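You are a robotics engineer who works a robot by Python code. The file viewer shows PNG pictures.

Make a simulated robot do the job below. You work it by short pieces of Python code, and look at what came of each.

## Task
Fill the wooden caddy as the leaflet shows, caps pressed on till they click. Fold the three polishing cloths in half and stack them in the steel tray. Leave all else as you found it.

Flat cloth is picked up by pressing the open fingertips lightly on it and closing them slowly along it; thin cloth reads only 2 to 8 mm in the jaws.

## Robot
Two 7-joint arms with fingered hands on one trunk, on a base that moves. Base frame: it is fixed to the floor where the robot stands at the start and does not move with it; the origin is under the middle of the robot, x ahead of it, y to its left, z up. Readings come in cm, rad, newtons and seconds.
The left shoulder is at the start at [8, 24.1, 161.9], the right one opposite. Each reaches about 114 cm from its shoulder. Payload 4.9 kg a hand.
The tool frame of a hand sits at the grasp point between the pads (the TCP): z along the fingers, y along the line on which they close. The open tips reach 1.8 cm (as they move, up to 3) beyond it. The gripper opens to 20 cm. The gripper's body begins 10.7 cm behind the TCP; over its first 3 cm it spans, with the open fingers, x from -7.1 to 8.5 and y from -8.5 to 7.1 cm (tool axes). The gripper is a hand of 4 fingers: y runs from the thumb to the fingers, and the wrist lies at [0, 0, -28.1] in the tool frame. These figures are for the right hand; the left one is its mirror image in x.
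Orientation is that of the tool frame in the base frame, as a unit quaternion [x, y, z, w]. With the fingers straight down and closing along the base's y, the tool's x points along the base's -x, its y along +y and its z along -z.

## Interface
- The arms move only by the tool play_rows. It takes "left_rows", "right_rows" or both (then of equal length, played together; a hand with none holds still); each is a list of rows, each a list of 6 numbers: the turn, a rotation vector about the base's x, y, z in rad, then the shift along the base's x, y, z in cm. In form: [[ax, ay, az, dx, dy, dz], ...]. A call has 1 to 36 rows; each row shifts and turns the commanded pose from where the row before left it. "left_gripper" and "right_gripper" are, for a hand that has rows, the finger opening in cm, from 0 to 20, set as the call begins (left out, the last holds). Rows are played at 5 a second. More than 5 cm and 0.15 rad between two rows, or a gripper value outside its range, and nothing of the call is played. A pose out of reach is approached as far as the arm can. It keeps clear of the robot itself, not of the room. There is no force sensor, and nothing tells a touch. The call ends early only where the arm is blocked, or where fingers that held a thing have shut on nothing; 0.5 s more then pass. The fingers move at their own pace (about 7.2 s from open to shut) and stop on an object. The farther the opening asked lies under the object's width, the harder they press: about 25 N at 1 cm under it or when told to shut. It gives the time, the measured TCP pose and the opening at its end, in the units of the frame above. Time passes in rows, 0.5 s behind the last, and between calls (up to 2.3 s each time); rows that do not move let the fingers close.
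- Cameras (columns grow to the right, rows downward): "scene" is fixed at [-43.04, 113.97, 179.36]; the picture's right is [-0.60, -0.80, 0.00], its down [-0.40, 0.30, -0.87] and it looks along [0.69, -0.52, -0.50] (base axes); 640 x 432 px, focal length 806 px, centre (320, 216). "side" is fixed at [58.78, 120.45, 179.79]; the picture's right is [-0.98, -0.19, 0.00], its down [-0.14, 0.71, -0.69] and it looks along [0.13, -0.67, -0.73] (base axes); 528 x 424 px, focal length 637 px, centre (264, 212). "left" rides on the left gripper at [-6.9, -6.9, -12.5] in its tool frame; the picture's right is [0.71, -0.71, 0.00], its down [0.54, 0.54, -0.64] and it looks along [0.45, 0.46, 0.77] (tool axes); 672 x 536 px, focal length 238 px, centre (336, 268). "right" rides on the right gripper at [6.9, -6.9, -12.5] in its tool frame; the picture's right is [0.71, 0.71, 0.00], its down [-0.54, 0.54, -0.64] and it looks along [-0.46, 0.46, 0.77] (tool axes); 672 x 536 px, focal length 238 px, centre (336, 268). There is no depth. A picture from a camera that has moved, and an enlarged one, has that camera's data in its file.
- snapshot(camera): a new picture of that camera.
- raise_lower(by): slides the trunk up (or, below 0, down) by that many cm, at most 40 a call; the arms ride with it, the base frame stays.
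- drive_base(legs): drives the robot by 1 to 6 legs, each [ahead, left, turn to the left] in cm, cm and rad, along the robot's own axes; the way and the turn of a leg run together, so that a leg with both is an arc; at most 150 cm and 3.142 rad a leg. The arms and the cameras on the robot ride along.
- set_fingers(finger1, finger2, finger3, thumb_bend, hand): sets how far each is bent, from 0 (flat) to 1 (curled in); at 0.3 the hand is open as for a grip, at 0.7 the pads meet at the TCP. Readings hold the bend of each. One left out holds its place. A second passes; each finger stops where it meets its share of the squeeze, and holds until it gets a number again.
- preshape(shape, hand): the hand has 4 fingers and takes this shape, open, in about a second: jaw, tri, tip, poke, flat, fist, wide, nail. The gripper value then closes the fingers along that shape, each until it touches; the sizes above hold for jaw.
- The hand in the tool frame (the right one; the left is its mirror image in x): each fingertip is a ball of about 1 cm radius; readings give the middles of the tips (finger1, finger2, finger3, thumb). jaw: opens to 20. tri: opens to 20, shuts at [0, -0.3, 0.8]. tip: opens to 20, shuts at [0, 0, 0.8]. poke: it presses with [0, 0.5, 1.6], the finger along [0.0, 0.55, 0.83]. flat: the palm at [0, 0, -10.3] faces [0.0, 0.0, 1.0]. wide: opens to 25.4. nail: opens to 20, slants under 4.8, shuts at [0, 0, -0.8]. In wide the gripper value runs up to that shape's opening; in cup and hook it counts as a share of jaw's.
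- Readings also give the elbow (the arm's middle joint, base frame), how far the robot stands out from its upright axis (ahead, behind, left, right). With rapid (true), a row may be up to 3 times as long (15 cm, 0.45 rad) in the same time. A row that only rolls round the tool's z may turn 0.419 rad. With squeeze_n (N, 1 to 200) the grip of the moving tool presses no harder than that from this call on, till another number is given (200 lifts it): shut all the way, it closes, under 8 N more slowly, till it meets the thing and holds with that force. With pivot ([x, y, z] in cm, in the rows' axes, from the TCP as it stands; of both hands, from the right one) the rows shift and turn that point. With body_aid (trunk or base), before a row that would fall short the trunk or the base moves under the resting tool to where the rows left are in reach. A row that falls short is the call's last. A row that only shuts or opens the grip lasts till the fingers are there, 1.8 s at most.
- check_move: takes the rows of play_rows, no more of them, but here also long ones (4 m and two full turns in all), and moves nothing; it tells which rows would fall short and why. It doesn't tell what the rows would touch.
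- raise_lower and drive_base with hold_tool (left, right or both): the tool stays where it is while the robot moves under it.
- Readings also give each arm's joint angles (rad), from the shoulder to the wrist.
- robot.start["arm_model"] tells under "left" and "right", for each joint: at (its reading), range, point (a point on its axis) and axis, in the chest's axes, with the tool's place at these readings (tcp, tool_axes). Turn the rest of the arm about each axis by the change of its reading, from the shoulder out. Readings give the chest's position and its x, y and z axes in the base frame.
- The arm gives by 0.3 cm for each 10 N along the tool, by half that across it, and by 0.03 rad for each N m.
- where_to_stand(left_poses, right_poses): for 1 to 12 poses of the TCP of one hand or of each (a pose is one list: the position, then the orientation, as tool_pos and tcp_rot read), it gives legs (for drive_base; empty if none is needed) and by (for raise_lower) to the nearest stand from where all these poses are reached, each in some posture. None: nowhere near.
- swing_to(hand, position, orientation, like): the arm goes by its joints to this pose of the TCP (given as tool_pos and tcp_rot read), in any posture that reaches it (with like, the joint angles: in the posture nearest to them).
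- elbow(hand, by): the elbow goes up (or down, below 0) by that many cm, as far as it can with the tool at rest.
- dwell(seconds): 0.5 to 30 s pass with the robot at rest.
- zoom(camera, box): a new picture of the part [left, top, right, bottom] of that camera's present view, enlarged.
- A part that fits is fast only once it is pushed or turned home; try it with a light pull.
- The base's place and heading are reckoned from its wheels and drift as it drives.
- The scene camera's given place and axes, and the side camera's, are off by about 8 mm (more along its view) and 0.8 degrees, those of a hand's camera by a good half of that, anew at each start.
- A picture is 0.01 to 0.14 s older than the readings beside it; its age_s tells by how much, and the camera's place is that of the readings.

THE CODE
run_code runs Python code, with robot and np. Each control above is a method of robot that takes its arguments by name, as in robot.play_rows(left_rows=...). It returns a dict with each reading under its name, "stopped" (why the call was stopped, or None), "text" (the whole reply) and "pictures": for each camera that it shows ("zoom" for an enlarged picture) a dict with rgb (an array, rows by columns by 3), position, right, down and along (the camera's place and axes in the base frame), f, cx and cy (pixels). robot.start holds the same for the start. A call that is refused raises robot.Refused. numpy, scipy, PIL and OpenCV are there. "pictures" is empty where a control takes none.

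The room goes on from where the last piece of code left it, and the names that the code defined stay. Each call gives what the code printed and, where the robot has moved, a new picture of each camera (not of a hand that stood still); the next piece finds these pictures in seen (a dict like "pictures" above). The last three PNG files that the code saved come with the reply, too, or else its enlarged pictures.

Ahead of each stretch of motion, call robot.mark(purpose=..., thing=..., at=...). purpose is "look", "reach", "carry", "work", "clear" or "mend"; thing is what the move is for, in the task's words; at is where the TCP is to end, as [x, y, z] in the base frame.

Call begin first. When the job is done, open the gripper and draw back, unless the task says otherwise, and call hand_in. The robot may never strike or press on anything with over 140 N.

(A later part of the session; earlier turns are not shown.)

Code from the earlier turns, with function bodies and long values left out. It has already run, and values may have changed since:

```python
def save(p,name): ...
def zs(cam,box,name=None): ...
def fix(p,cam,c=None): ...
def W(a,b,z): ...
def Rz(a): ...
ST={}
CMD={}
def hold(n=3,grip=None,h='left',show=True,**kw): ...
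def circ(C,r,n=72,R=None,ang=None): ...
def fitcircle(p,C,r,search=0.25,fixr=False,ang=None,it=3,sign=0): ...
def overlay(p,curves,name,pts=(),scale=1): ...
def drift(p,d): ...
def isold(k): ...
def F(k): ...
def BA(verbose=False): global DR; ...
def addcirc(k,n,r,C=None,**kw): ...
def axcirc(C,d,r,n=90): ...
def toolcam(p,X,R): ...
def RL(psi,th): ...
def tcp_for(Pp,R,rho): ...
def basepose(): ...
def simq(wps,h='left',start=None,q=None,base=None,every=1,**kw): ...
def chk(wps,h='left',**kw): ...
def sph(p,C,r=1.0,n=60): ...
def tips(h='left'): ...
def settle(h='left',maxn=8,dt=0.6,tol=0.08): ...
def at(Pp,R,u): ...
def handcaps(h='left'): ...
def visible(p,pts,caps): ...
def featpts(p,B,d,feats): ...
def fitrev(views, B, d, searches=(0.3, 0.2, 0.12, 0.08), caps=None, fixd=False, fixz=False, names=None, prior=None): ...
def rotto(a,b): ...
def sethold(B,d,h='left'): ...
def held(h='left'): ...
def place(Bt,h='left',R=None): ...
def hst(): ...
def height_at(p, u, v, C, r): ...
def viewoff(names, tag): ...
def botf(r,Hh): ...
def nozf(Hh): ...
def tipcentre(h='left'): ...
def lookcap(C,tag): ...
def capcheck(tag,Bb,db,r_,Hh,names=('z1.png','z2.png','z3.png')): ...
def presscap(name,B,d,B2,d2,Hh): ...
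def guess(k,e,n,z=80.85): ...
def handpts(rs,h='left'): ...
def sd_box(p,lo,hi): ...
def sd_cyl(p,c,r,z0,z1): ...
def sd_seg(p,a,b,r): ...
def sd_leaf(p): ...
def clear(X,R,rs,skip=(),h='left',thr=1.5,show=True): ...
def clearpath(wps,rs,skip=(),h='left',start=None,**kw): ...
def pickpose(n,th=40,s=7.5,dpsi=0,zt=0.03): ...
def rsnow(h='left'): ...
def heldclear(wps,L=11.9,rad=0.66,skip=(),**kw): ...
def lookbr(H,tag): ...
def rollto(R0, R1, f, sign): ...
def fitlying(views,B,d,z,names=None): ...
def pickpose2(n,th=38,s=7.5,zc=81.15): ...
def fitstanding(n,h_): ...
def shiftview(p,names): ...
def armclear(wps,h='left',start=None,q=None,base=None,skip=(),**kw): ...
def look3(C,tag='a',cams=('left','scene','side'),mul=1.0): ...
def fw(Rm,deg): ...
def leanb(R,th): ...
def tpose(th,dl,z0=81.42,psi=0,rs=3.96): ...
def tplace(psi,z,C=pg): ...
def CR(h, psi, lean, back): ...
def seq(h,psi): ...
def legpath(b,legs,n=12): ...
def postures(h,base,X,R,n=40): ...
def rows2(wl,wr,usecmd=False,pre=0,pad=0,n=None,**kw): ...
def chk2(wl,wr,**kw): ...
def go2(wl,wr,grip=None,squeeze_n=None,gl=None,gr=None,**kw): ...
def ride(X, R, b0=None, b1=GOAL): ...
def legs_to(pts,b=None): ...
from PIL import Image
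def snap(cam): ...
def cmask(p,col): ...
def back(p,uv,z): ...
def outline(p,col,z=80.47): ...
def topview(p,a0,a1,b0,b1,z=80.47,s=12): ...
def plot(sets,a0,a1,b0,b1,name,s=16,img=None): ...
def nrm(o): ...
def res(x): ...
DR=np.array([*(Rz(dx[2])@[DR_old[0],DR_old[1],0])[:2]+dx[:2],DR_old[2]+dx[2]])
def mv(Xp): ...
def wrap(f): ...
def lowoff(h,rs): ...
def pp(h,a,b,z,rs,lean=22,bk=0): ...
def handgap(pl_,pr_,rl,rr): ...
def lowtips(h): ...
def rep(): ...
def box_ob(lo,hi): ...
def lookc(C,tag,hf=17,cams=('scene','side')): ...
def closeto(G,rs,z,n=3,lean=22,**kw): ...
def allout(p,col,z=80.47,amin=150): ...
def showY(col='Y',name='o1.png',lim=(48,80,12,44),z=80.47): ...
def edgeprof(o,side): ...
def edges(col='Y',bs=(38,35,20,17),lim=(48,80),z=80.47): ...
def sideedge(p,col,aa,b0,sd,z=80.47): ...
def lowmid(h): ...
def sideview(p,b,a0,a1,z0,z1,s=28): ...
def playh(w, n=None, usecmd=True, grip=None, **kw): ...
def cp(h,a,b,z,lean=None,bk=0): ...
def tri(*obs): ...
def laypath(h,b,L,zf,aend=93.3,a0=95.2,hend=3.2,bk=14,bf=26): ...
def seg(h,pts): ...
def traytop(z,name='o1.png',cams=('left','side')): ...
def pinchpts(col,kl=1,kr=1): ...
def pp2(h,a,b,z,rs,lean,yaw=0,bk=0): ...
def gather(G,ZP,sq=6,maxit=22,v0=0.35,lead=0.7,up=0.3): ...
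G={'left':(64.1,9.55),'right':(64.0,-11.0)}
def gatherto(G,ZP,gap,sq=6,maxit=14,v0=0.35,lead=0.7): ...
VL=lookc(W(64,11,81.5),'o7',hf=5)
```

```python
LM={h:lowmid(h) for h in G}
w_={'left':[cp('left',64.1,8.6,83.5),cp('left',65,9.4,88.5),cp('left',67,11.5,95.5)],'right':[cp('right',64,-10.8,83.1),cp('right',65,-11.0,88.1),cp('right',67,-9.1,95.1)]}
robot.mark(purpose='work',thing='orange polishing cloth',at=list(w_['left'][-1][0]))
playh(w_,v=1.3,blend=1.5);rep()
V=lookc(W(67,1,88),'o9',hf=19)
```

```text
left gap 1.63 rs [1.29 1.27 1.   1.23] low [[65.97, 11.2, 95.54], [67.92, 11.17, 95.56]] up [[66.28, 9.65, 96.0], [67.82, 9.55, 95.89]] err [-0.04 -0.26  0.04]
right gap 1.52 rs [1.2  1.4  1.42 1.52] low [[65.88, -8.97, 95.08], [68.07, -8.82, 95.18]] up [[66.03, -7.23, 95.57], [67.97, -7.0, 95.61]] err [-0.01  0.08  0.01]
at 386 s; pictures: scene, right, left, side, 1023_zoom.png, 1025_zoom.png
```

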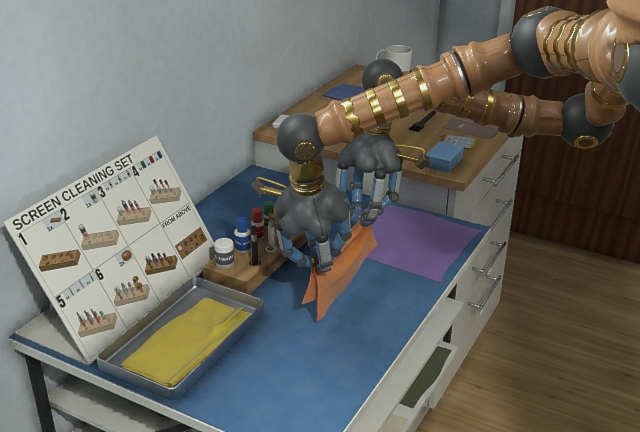

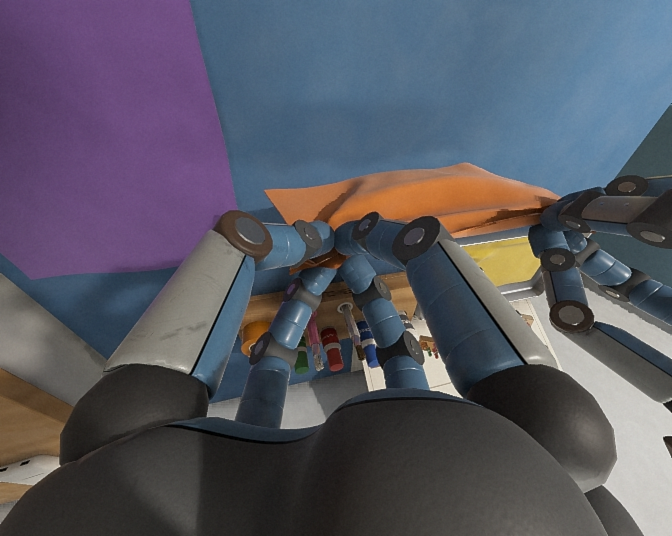

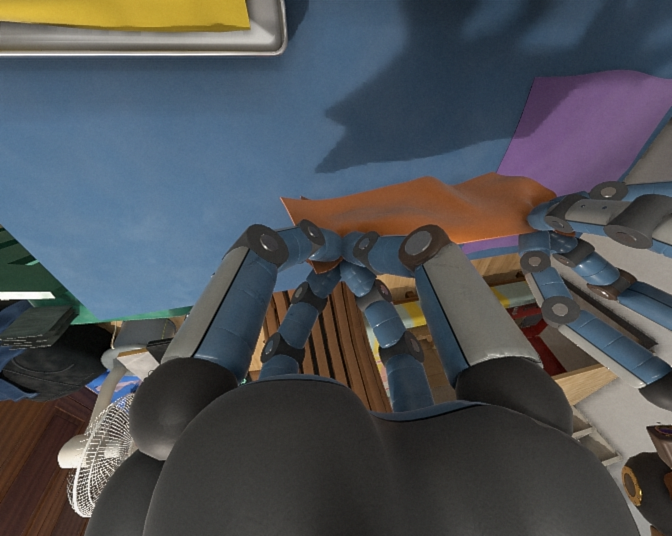

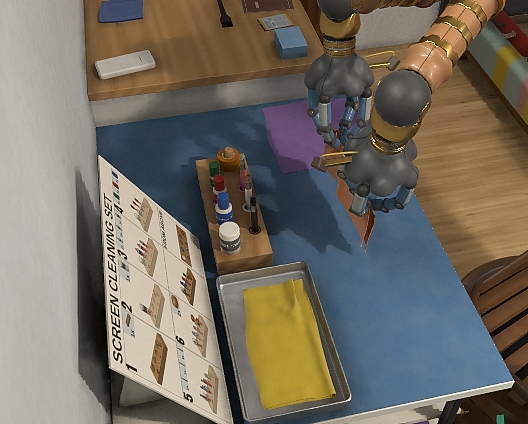

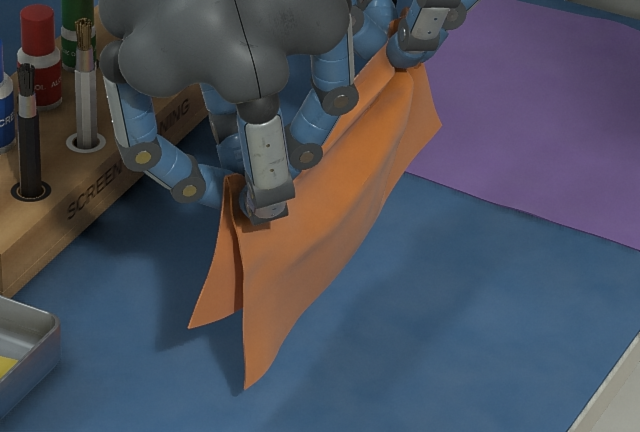

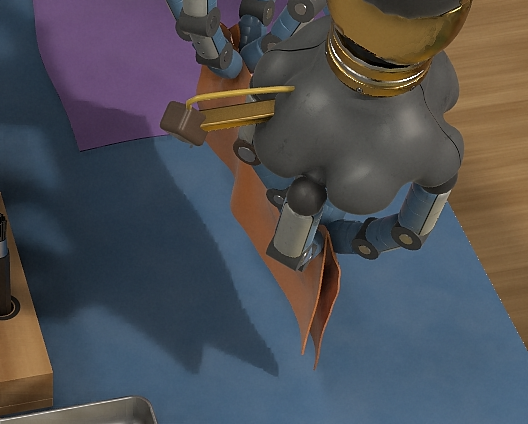

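```python
pl,prr=snap('left'),snap('right')
print('L far');tri((V[0],189,328),(V[1],302,355),(pl,280,197))
print('L near');tri((V[0],245,390),(V[1],315,369))
print('L top');tri((V[0],226,178),(V[1],326,230))
print('R near');tri((V[0],441,124),(prr,264,189))
zs('left',[420,140,620,300],'o1.png');zs('right',[240,140,600,290],'o2.png');
VR=lookc(W(67,-11,91),'o10',hf=8);save(VR[1],'o3.png')
```

```text
L far
[68.62 14.16 87.71] res [0.04, 0.08, 0.09]
L near
[66.28 11.75 82.69] res [0.05, 0.05]
L top
[67.26 12.15 97.24] res [0.15, 0.15]
R near
[ 65.36 -12.43  87.58] res [0.19, 0.19]
at 386 s; pictures: o1.png, o2.png, o3.png
```

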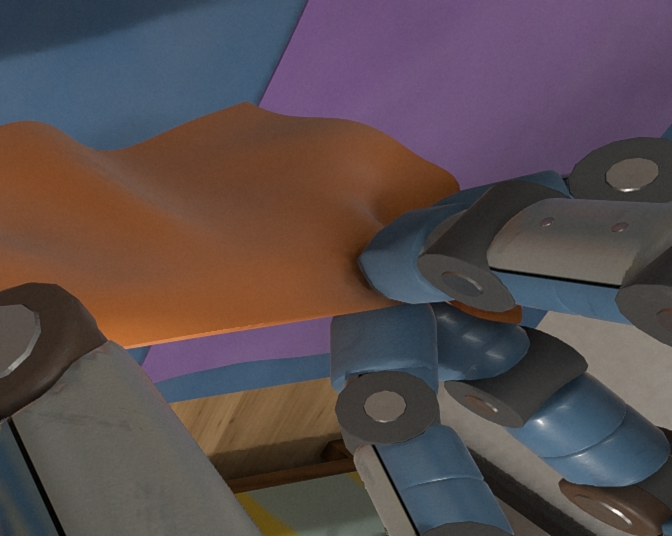

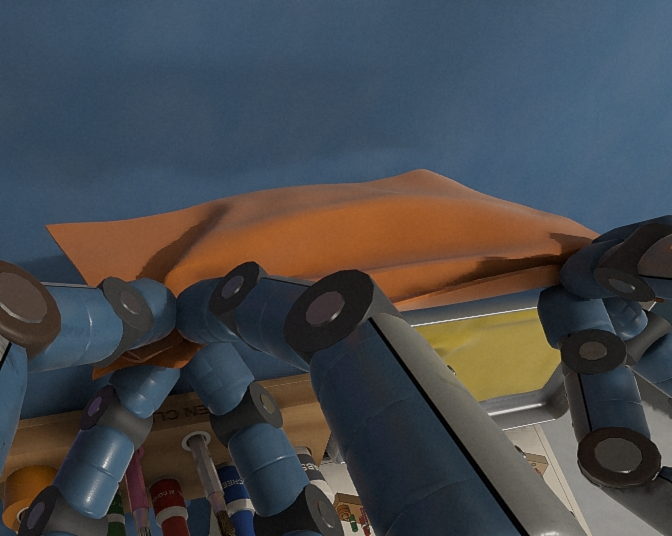

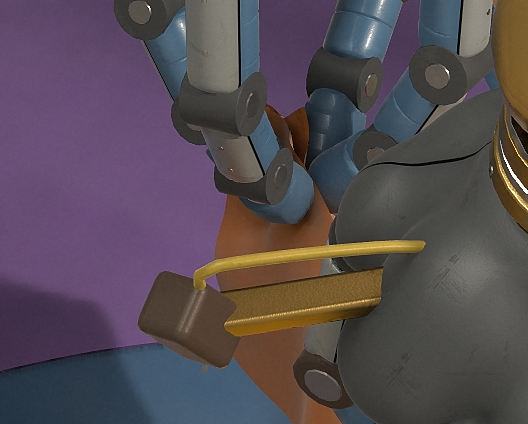

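```python
def fz(cam,box,name=None):
    q=fix(zs(cam,box,name),cam);return drift(q,DR) if cam in('scene','side') else q
zl=fz('left',[420,140,620,300]);zr=fz('right',[270,200,400,304])
print('R far corner');X_=tri((zl,248,103),(VR[1],207,368))
print('far peak');tri((VR[1],272,105),(zl,522,320));tri((VR[1],305,110),(zl,522,320))
save(zr,'o1.png');save(VR[0],'o2.png')
# the two lower edges seen against the plane a=67
Image.fromarray(np.concatenate([plot([],0,1,0,1,None)[:0,:0]],0) if 0 else np.asarray(fz('scene',[290,210,400,325])['rgb'])).save('o3.png')
```

```text
R far corner
[ 75.88   9.53 104.6 ] res [0.27, 0.27]
far peak
[67.42 -9.01 97.45] res [0.47, 0.47]
[66.51 -9.71 96.79] res [0.08, 0.08]
at 386 s; pictures: o1.png, o2.png, o3.png
```

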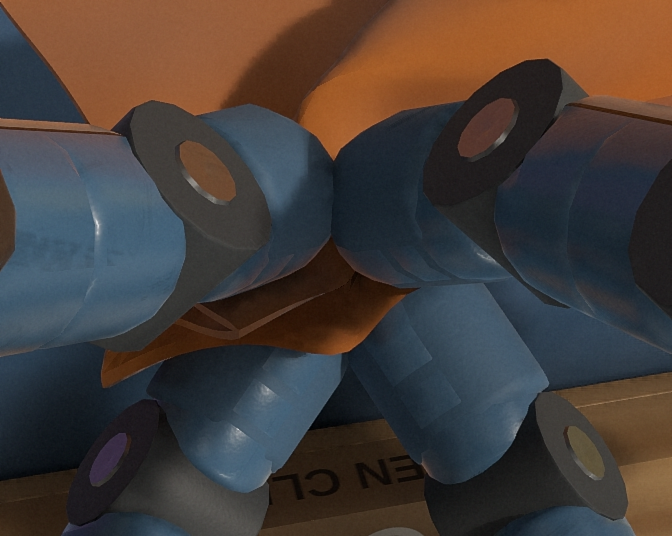

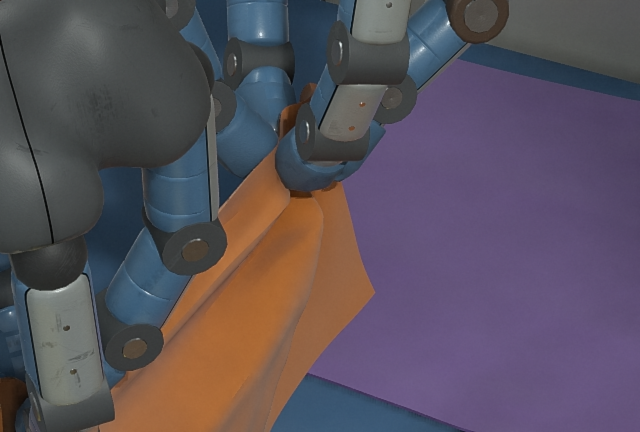

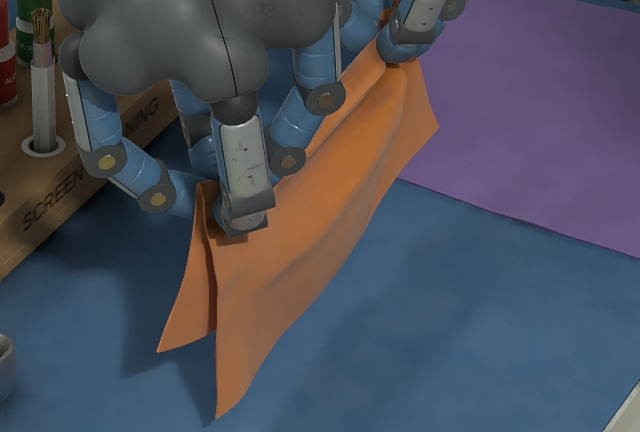

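```python
BB={'left':36.6,'right':16.75};DZ={'left':0,'right':-0.4};BK={'left':12,'right':21};zf=81.0
def two(pts): return {h:[cp(h,a,BB[h]+db,z+DZ[h],bk=BK[h]*f) for a,db,z,f in pts] for h in BB}
wa=two([(68,-14,96.3,0),(72,0,97.4,0.2),(93.6,0,97.4,1),(94.2,0,zf+12.9,1)])
wb=two([(91.6,0,zf+11.2,0.9),(92.6,0,zf+7.8,0.9)])
wc=two([(90.5,0,zf+7.0,0.8),(88,0,zf+5,0.7),(86.3,0,zf+3.4,0.6)])
for h in BB: clearpath(wa[h]+wb[h]+wc[h],[1.5]*4,h=h,v=2.5);armclear(wa[h]+wb[h]+wc[h],h=h)
chk2(wa['left']+wb['left']+wc['left'],wa['right']+wb['right']+wc['right'],v=2.6)
```

```text
clearance 29 rows {'tray': (1.7, 3, 28)}
21 rows; min [-1.15  1.1   1.72  0.69 -1.1  -1.49  1.34] max [-0.31  1.32  1.97  1.69 -1.06 -1.13  1.71] end [-0.39  1.1   1.78  0.84 -1.06 -1.16  1.63] err 0.00 elbow [ 35.95  42.91 131.18] forearm {}
clearance 29 rows {}
21 rows; min [ 0.09  0.6  -1.41  0.8   0.75 -1.71 -0.17] max [ 1.04  0.94 -1.14  1.79  0.82 -0.99  0.15] end [ 0.12  0.83 -1.15  0.86  0.81 -1.05 -0.11] err 0.00 elbow [ 49.04   7.86 123.2 ] forearm {}
28 rows: every row is in reach
left fingertips at the last pose, as now bent (base frame): [[65.3, 68.5, 84.6], [63.5, 67.7, 84.3], [64.4, 66.4, 84.8], [65.8, 66.9, 84.8]]
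right fingertips at the last pose, as now bent (base frame): [[70.8, 50.9, 84.3], [72.5, 51.9, 84.6], [73.4, 50.3, 84.4], [71.5, 49.3, 83.8]]
at 386 s; pictures: scene, side
```

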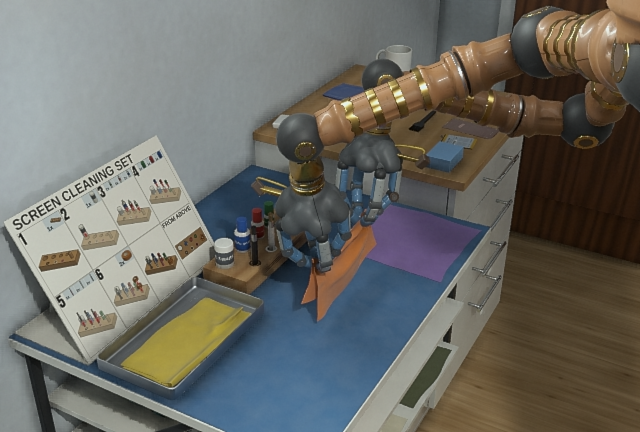

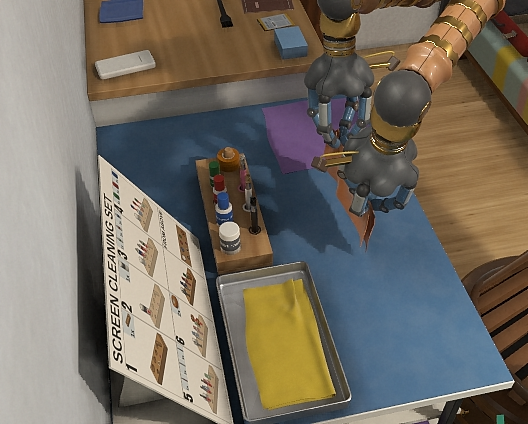

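```python
robot.mark(purpose='carry',thing='orange polishing cloth',at=list(wc['left'][-1][0]))
playh(wa,v=2.5,blend=2.5);rep()
V=lookc(W(92,26.5,86),'o11',hf=21)
```

```text
left gap 1.63 rs [1.29 1.27 1.   1.18] low [[93.21, 36.59, 93.74], [95.12, 36.57, 94.16]] up [[93.42, 35.05, 94.25], [94.84, 34.95, 94.53]] err [-0.01  0.03  0.04]
right gap 1.52 rs [1.09 1.28 1.42 1.52] low [[93.18, 16.83, 93.0], [95.18, 16.99, 93.88]] up [[93.18, 18.46, 93.55], [94.9, 18.7, 94.19]] err [-0.    0.04 -0.08]
at 392 s; pictures: scene, right, left, side, 1042_zoom.png, 1044_zoom.png
```

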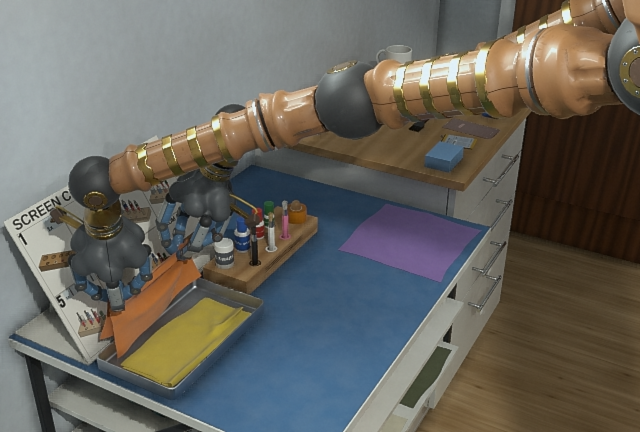

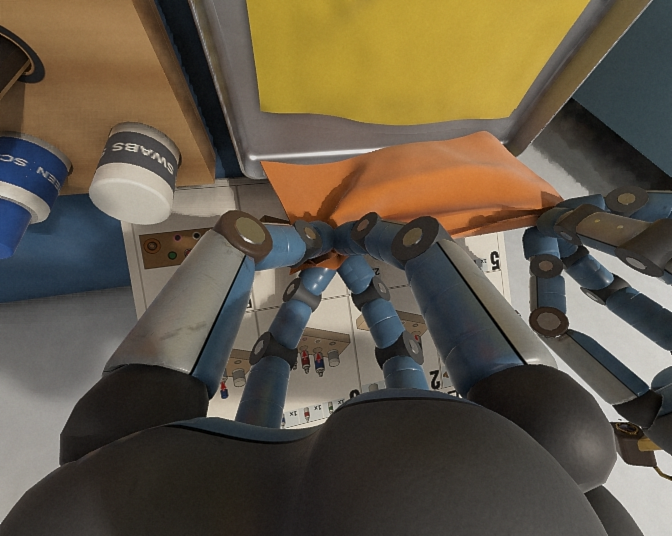

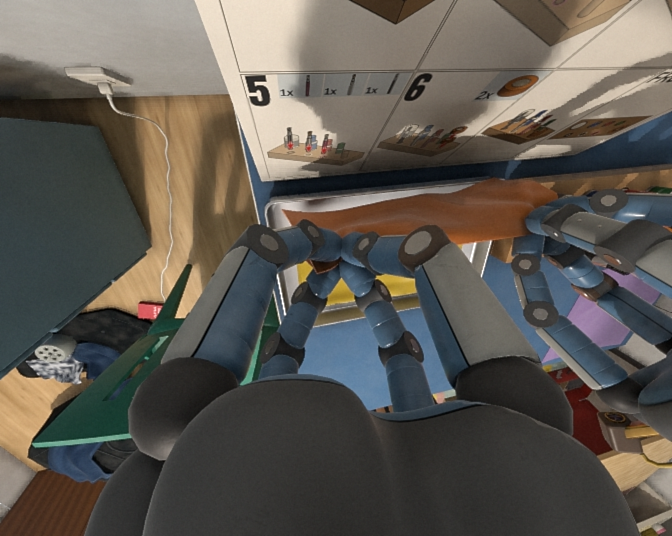

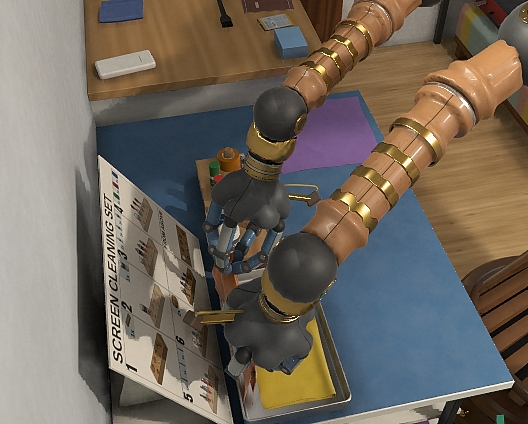

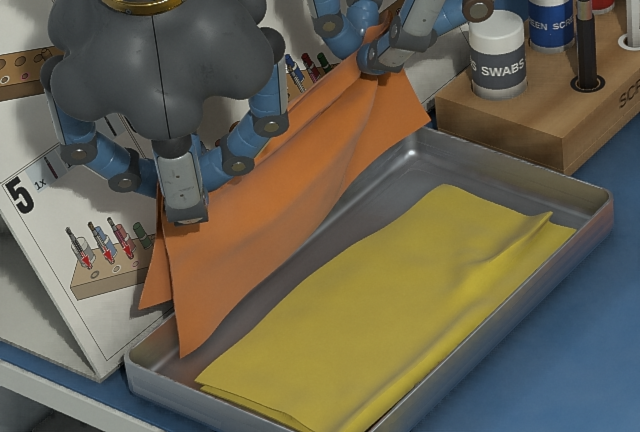

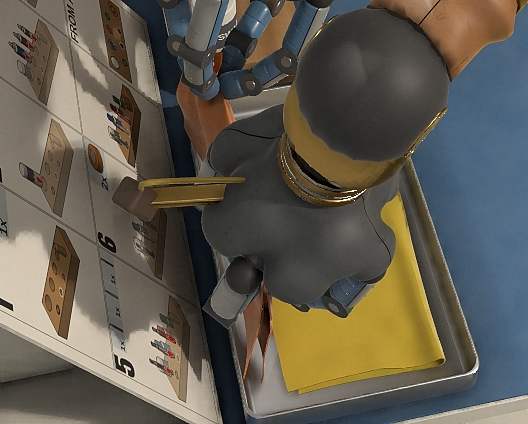

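```python
pl,prr=snap('left'),snap('right')
tri((V[0],181,358),(V[1],262,385));tri((V[0],139,308),(V[1],243,380),(pl,282,209));tri((V[0],430,119),(prr,261,161))
wb=two([(93.6,0,zf+12.3,1),(91.5,0,zf+11.0,0.9),(92.4,0,zf+7.7,0.9)])
playh(wb,v=1.0,blend=0.8);rep()
V=lookc(W(92,26.5,85),'o12',hf=20)
```

```text
[94.76 37.9  81.34] res [0.06, 0.06]
[96.24 39.48 85.88] res [0.19, 0.14, 0.13]
[92.63 13.54 85.78] res [0.08, 0.08]
left gap 1.63 rs [1.29 1.27 1.   1.18] low [[91.37, 36.57, 88.52], [93.29, 36.55, 88.9]] up [[91.6, 35.02, 89.01], [93.02, 34.92, 89.28]] err [-0.04  0.01 -0.01]
right gap 1.41 rs [1.09 1.28 1.38 1.36] low [[91.52, 16.94, 87.94], [93.38, 17.0, 88.65]] up [[91.42, 18.48, 88.41], [93.17, 18.72, 88.99]] err [ 0.03  0.07 -0.05]
at 395 s; pictures: scene, right, left, side, 1050_zoom.png, 1052_zoom.png
```

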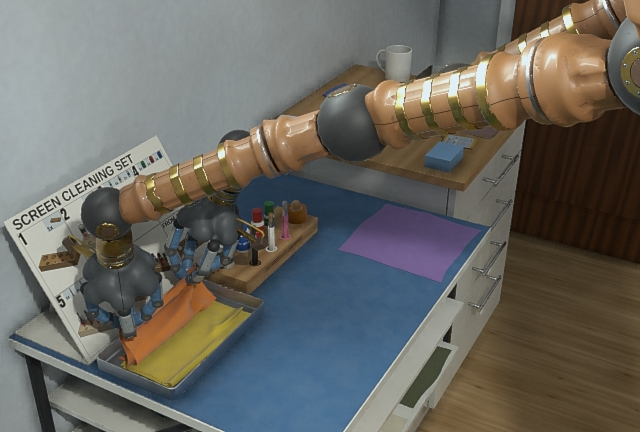

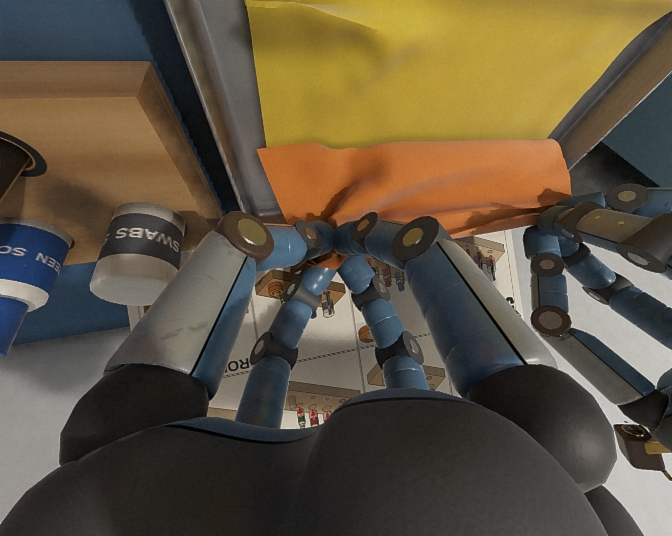

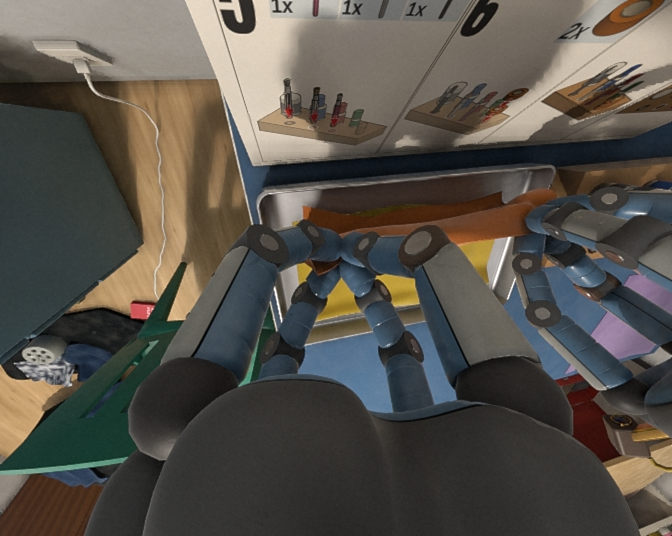

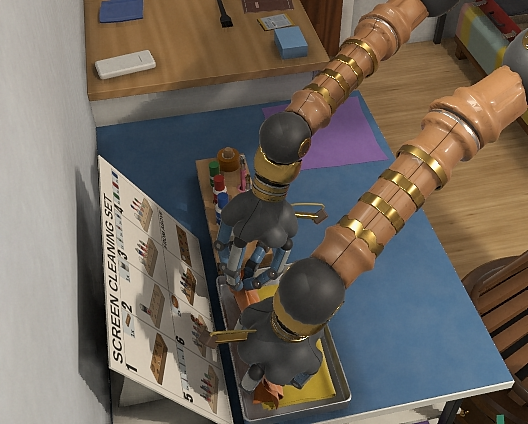

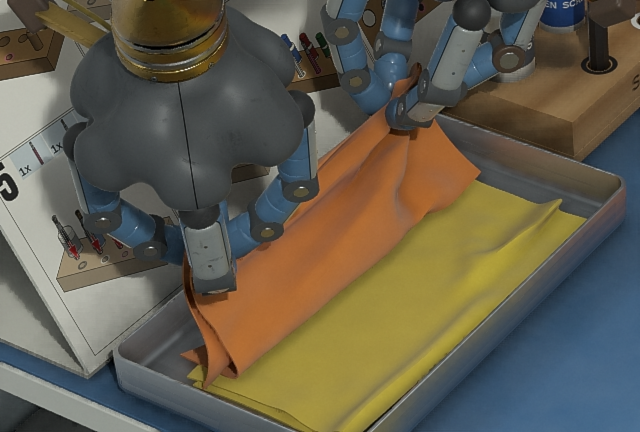

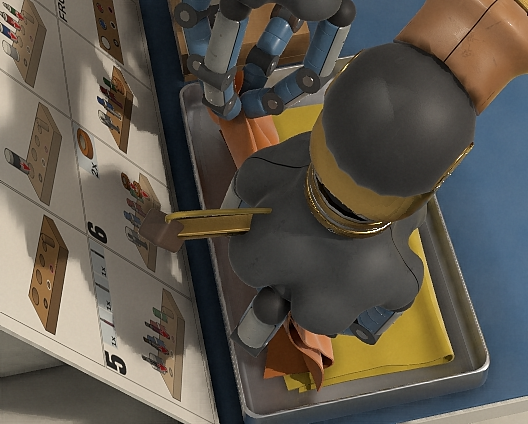

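```python
pl,prr=snap('left'),snap('right')
print('L bottom');tri((V[0],180,354),(V[1],263,379),(pl,303,206))
print('L top');tri((V[0],204,386),(V[1],316,389))
print('R bottom');tri((V[0],481,171),(prr,257,150))
V2=lookc(W(92,38,83),'o13',hf=7)
zs('left',[270,160,570,290]);
```

```text
L bottom
[94.5  37.57 81.12] res [0.03, 0.06, 0.04]
L top
[91.01 39.36 81.45] res [0.01, 0.01]
R bottom
[89.19 13.51 81.36] res [0.03, 0.03]
at 395 s; pictures: 1057_zoom.png, 1059_zoom.png, 1060_zoom.png
```

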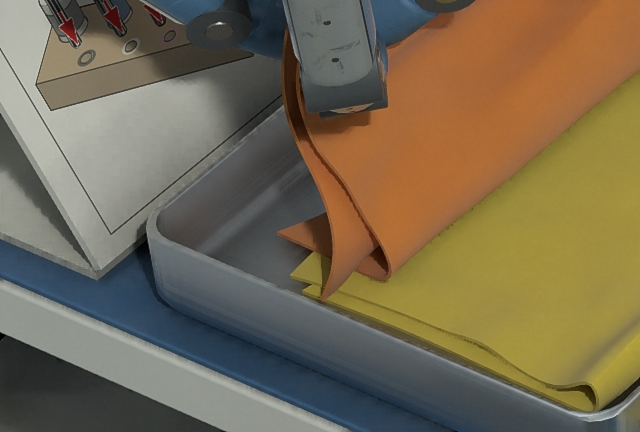

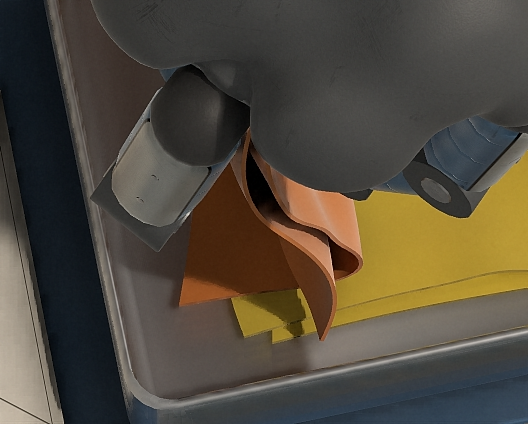

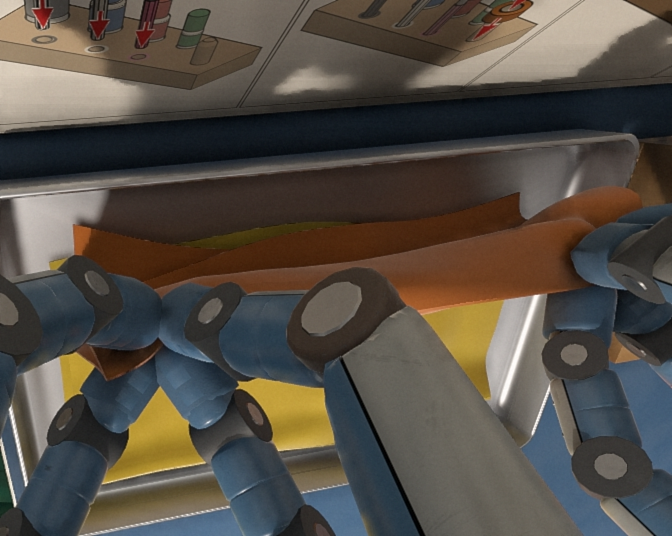

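```python
BK={'left':16,'right':28}
wb=two([(92.8,0,zf+8.9,0.9),(96.0,0,zf+8.8,1),(96.0,0,zf+7.7,1)])
chk2(wb['left'],wb['right'],v=1)
for h in BB: clearpath(wb[h],[1.5]*4,h=h,v=1)
```

```text
8 rows: every row is in reach
left fingertips at the last pose, as now bent (base frame): [[74.3, 72.2, 89.0], [72.6, 71.4, 88.5], [73.4, 70.1, 89.0], [74.8, 70.6, 89.3]]
right fingertips at the last pose, as now bent (base frame): [[79.7, 54.7, 88.3], [81.2, 55.5, 89.2], [82.1, 54.2, 88.9], [80.5, 53.3, 87.8]]
clearance 8 rows {}
clearance 8 rows {}
at 395 s; pictures: scene, side
```

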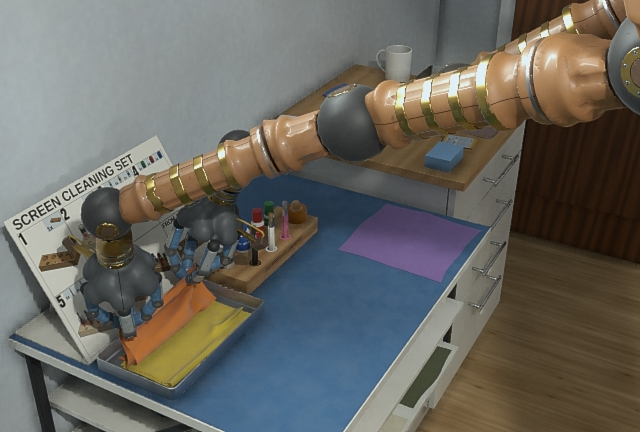

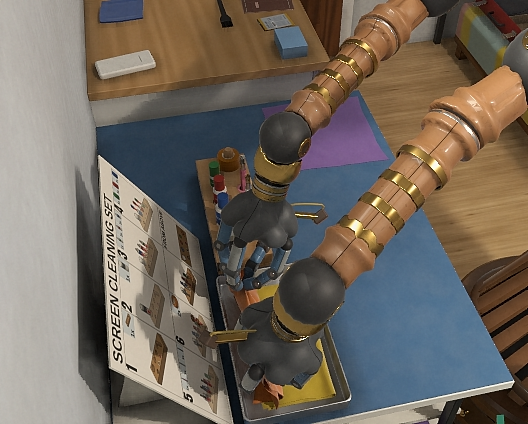

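```python
playh(wb,v=1.0,blend=0.6);rep()
V=lookc(W(92,26.5,85),'o14',hf=20);zs('left',[250,140,570,290]);
```

```text
left gap 1.63 rs [1.29 1.27 1.   1.18] low [[95.08, 36.51, 88.5], [96.95, 36.49, 89.04]] up [[95.25, 34.96, 89.02], [96.65, 34.86, 89.4]] err [ 0.04 -0.05  0.06]
right gap 1.41 rs [1.22 1.32 1.38 1.36] low [[95.18, 16.92, 87.84], [96.9, 16.98, 88.83]] up [[94.88, 18.51, 88.25], [96.68, 18.7, 89.16]] err [ 0.03  0.04 -0.01]
at 398 s; pictures: scene, right, left, side, 1065_zoom.png, 1067_zoom.png, 1068_zoom.png
```

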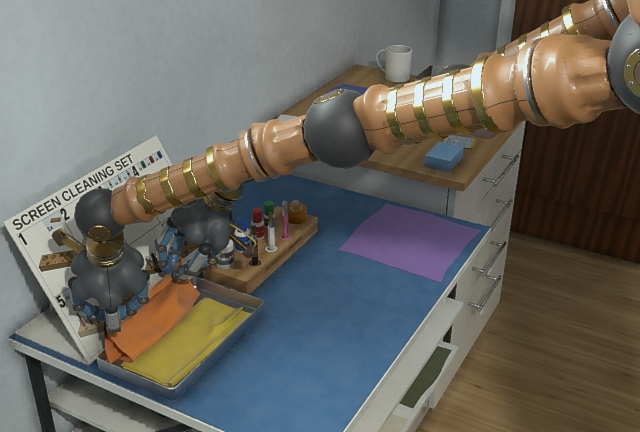

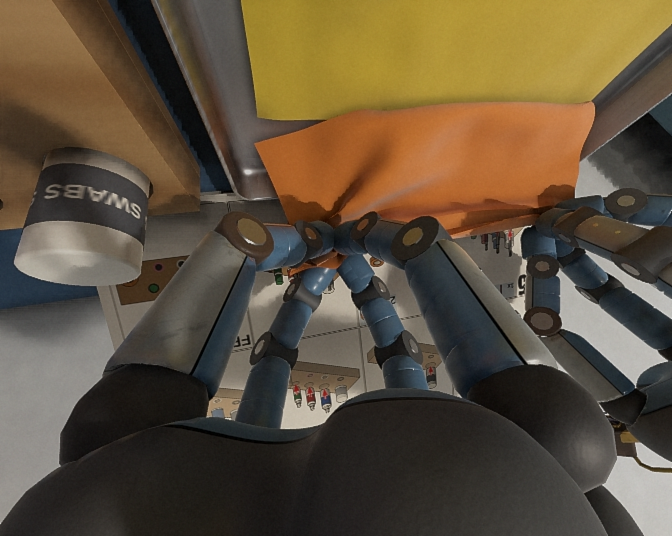

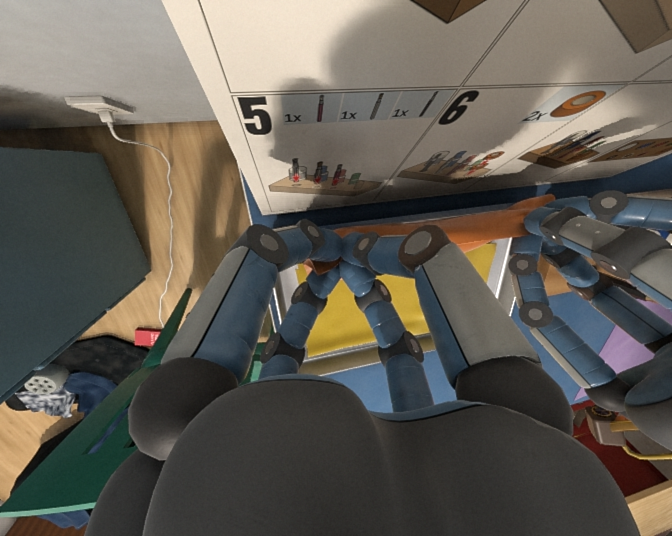

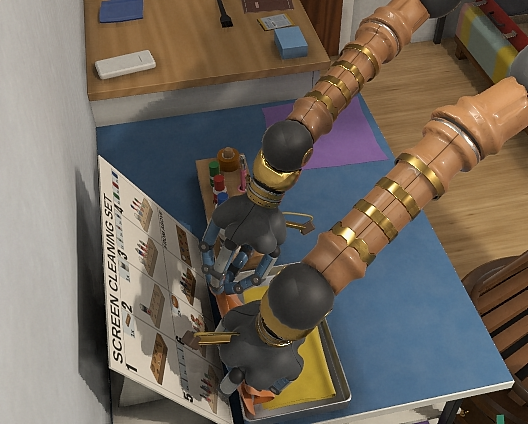

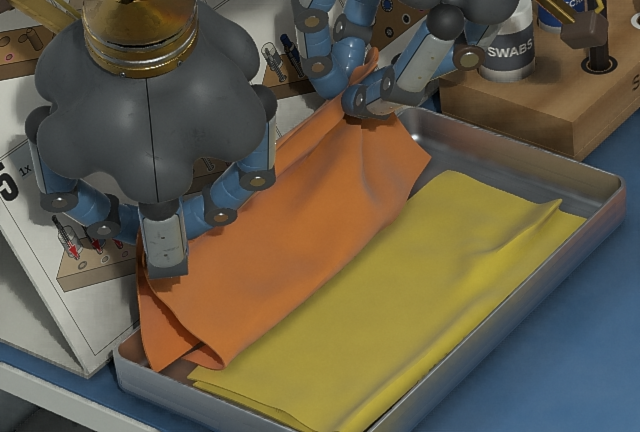

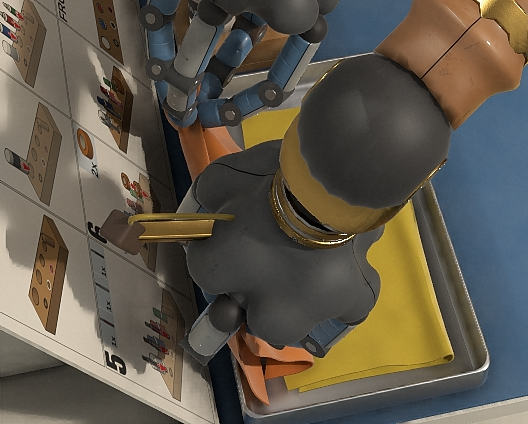

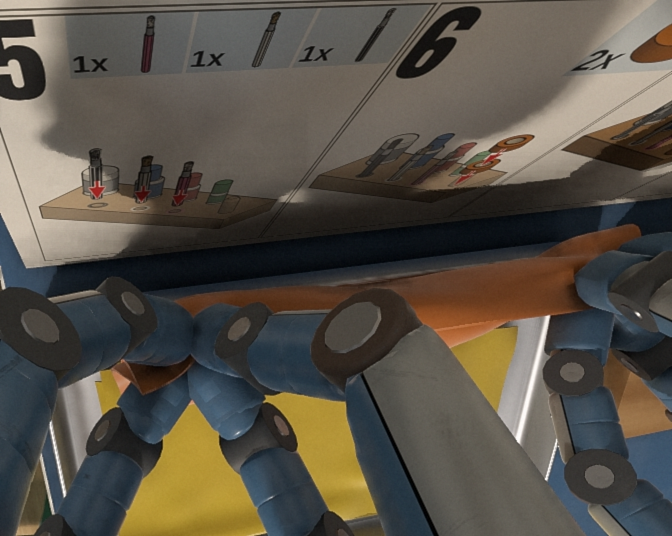

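```python
pl,prr=snap('left'),snap('right')
print('L top');tri((V[0],153,371),(V[1],269,406))
print('R bottom');tri((V[0],432,157),(prr,254,143))
BK={'left':14,'right':24}
wb=two([(94.3,0,zf+8.05,1),(92.3,0,zf+8.0,0.9),(90.2,0,zf+7.1,0.75),(88.6,0,zf+5.7,0.65)])
playh(wb,v=1.0,blend=0.8);rep()
V=lookc(W(91,26.5,84),'o15',hf=20);traytop(81.3,'o3.png')
```

```text
L top
[94.56 39.84 81.45] res [0.03, 0.03]
R bottom
[93.31 13.43 81.01] res [0.04, 0.04]
left gap 1.63 rs [1.29 1.27 1.   1.18] low [[87.66, 36.48, 86.57], [89.58, 36.46, 86.9]] up [[87.9, 34.94, 87.06], [89.33, 34.83, 87.29]] err [ 0.05 -0.08  0.02]
right gap 1.41 rs [1.22 1.32 1.38 1.36] low [[87.68, 16.86, 86.03], [89.58, 16.93, 86.62]] up [[87.48, 18.46, 86.49], [89.43, 18.65, 86.98]] err [ 0.01 -0.01 -0.02]
at 402 s; pictures: scene, right, left, side, o3.png
```

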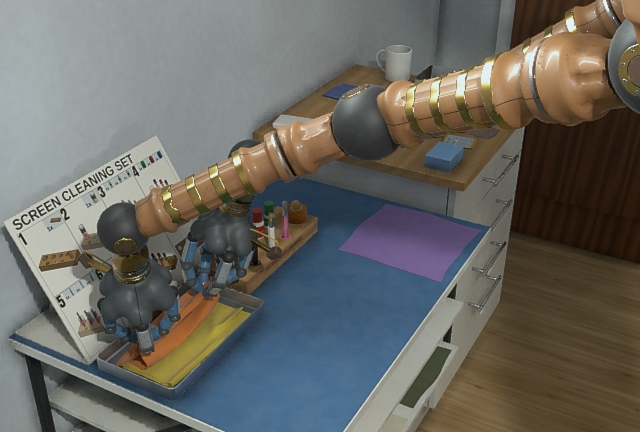

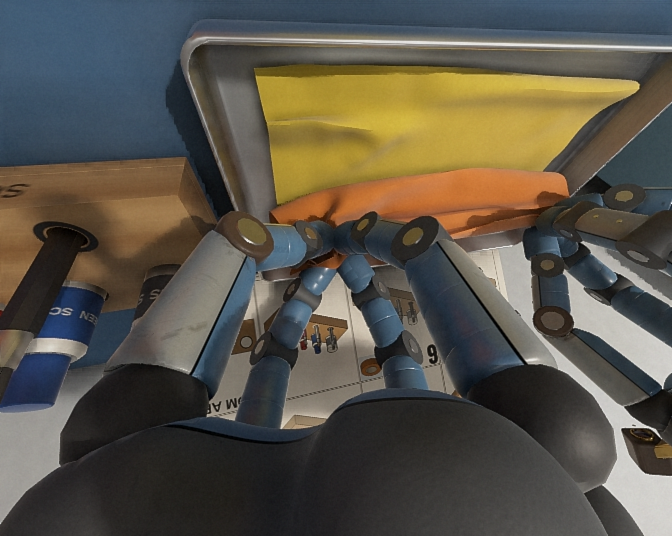

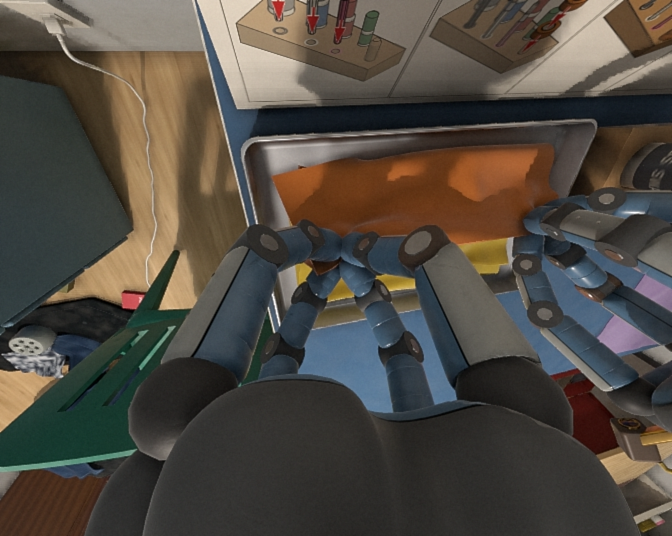

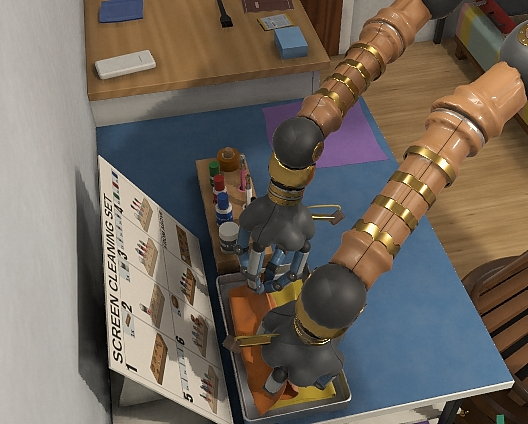

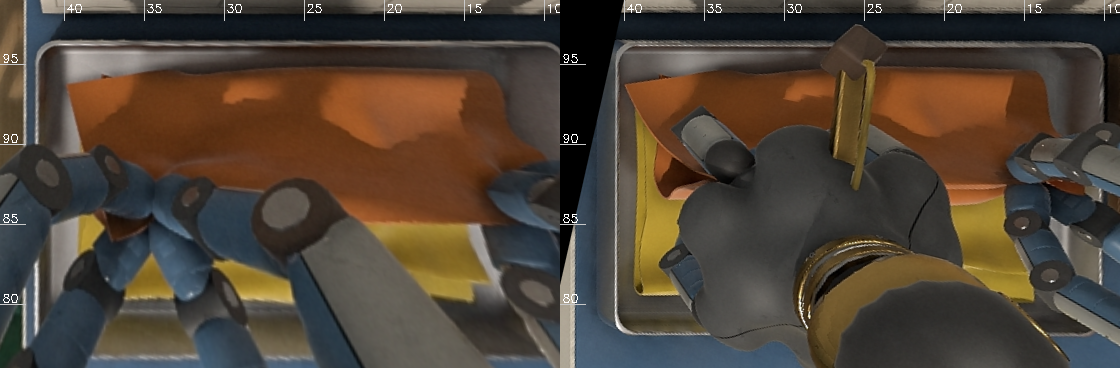

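```python
wc={'left':[cp('left',86.8,BB['left'],85.0,bk=12),cp('left',85.3,BB['left'],83.7,bk=16)],'right':[cp('right',87.0,BB['right'],84.6,bk=16),cp('right',85.6,BB['right'],83.4,bk=18)]}
for h in wc: clearpath(wc[h],[2.6]*4,h=h,v=1)
playh(wc,v=1.0,blend=0.8);rep()
V=lookc(W(88,38,83),'o16',hf=9);traytop(81.3,'o1.png');save(V[0],'o2.png');save(V[1],'o3.png')
```

```text
clearance 7 rows {'tray': (0.42, 3, 6), 'table': (1.38, 0, 6)}
clearance 7 rows {'tray': (0.94, 1, 6), 'table': (1.24, 0, 6)}
left gap 1.63 rs [1.29 1.27 1.   1.18] low [[84.27, 36.58, 83.52], [86.14, 36.55, 84.07]] up [[84.45, 35.03, 84.03], [85.84, 34.92, 84.42]] err [-0.07  0.01  0.08]
right gap 1.41 rs [1.15 1.32 1.38 1.36] low [[84.68, 16.92, 83.13], [86.55, 16.98, 83.81]] up [[84.46, 18.4, 83.61], [86.39, 18.71, 84.17]] err [-0.    0.05  0.02]
at 403 s; pictures: scene, right, left, side, o1.png, o2.png, o3.png
```

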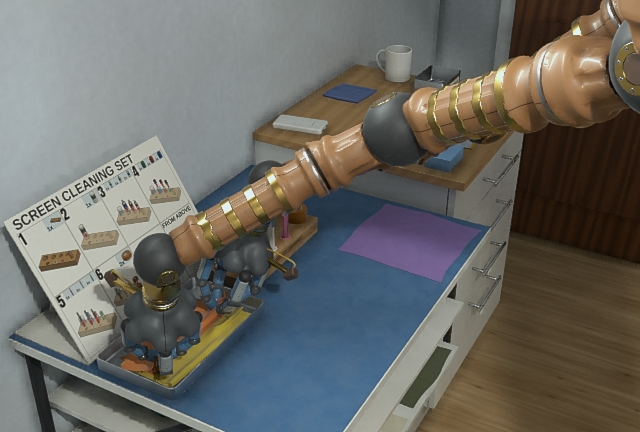

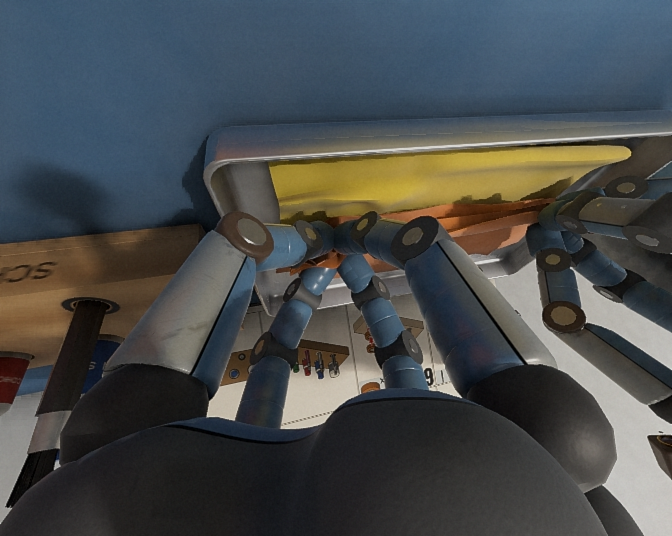

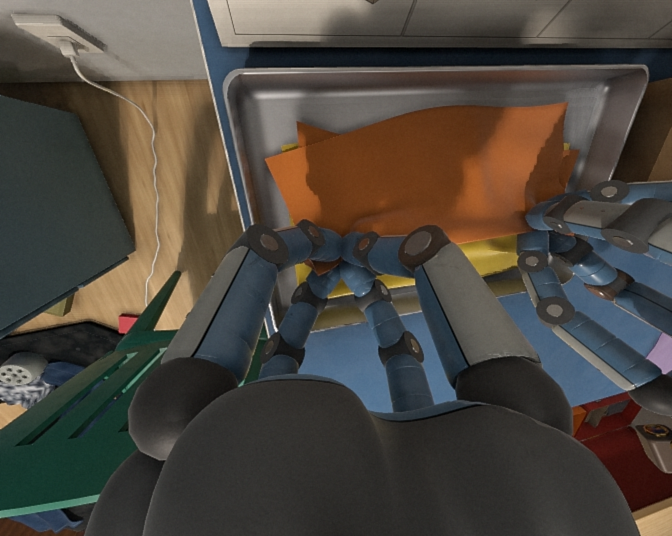

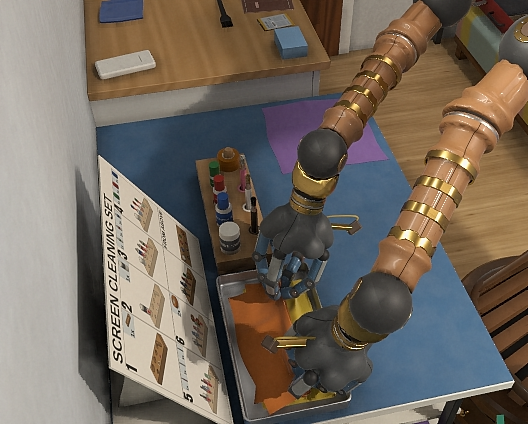

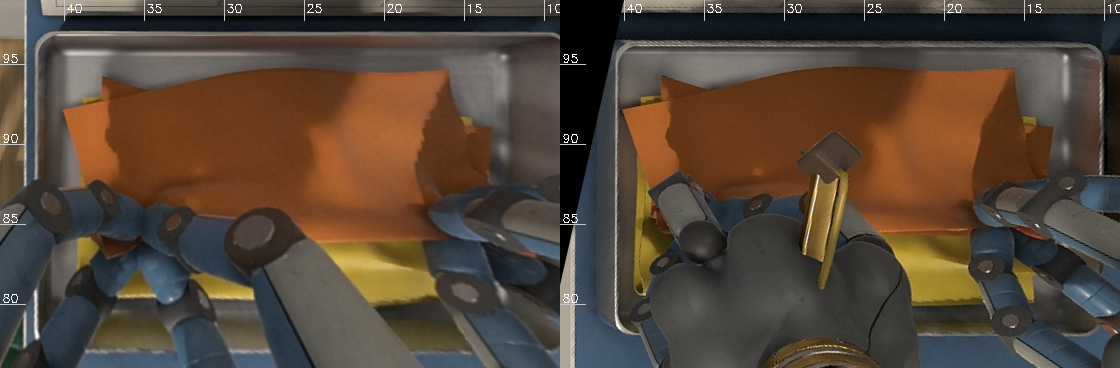

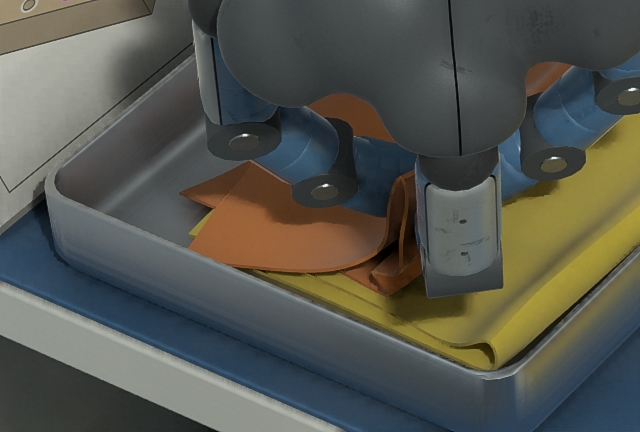

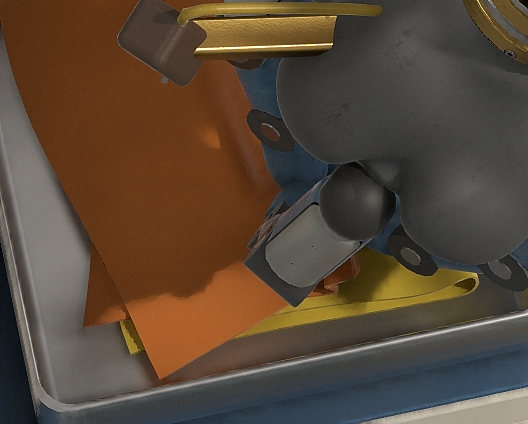

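```python
BK={'left':12,'right':20}
wa=two([(88.5,0,87.5,0.8),(90,0,93,0.8),(88,0,97.6,0.6),(72,-1,97.6,0.1),(60,-24.5,96,0)])
A0=55.0
for h,a in(('left',A0),('right',A0+2.2)): wa[h].append(cp(h,a,BB[h]-26.7,80.45+13.6+DZ[h],bk=4))
for h in BB: clearpath(wa[h],[1.5]*4,h=h,v=2.5);armclear(wa[h],h=h)
chk2(wa['left'],wa['right'],v=2.6)
```

```text
clearance 28 rows {'tray': (1.22, 3, 0)}
21 rows; min [-1.43  1.1   1.73  0.89 -1.1  -1.51  1.36] max [-0.41  1.33  2.12  1.96 -0.89 -1.11  1.62] end [-1.43  1.33  2.12  1.96 -0.89 -1.29  1.54] err 0.00 elbow [ 23.58   2.68 139.35] forearm {}
clearance 27 rows {'table': (1.89, 0, 0), 'tray': (1.68, 1, 0)}
20 rows; min [ 0.15  0.54 -1.83  0.93  0.69 -1.76 -0.18] max [ 1.51  0.91 -1.13  2.06  0.82 -1.01  0.14] end [ 1.51  0.56 -1.83  2.06  0.72 -1.67 -0.18] err 0.00 elbow [ 32.72 -24.87 113.64] forearm {}
27 rows: every row is in reach
left fingertips at the last pose, as now bent (base frame): [[47.4, 31.3, 94.1], [45.6, 30.5, 93.9], [46.5, 29.2, 94.4], [47.9, 29.7, 94.5]]
right fingertips at the last pose, as now bent (base frame): [[54.7, 14.8, 94.0], [56.4, 15.8, 94.1], [57.3, 14.4, 93.7], [55.4, 13.4, 93.6]]
at 403 s; pictures: scene, side
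```

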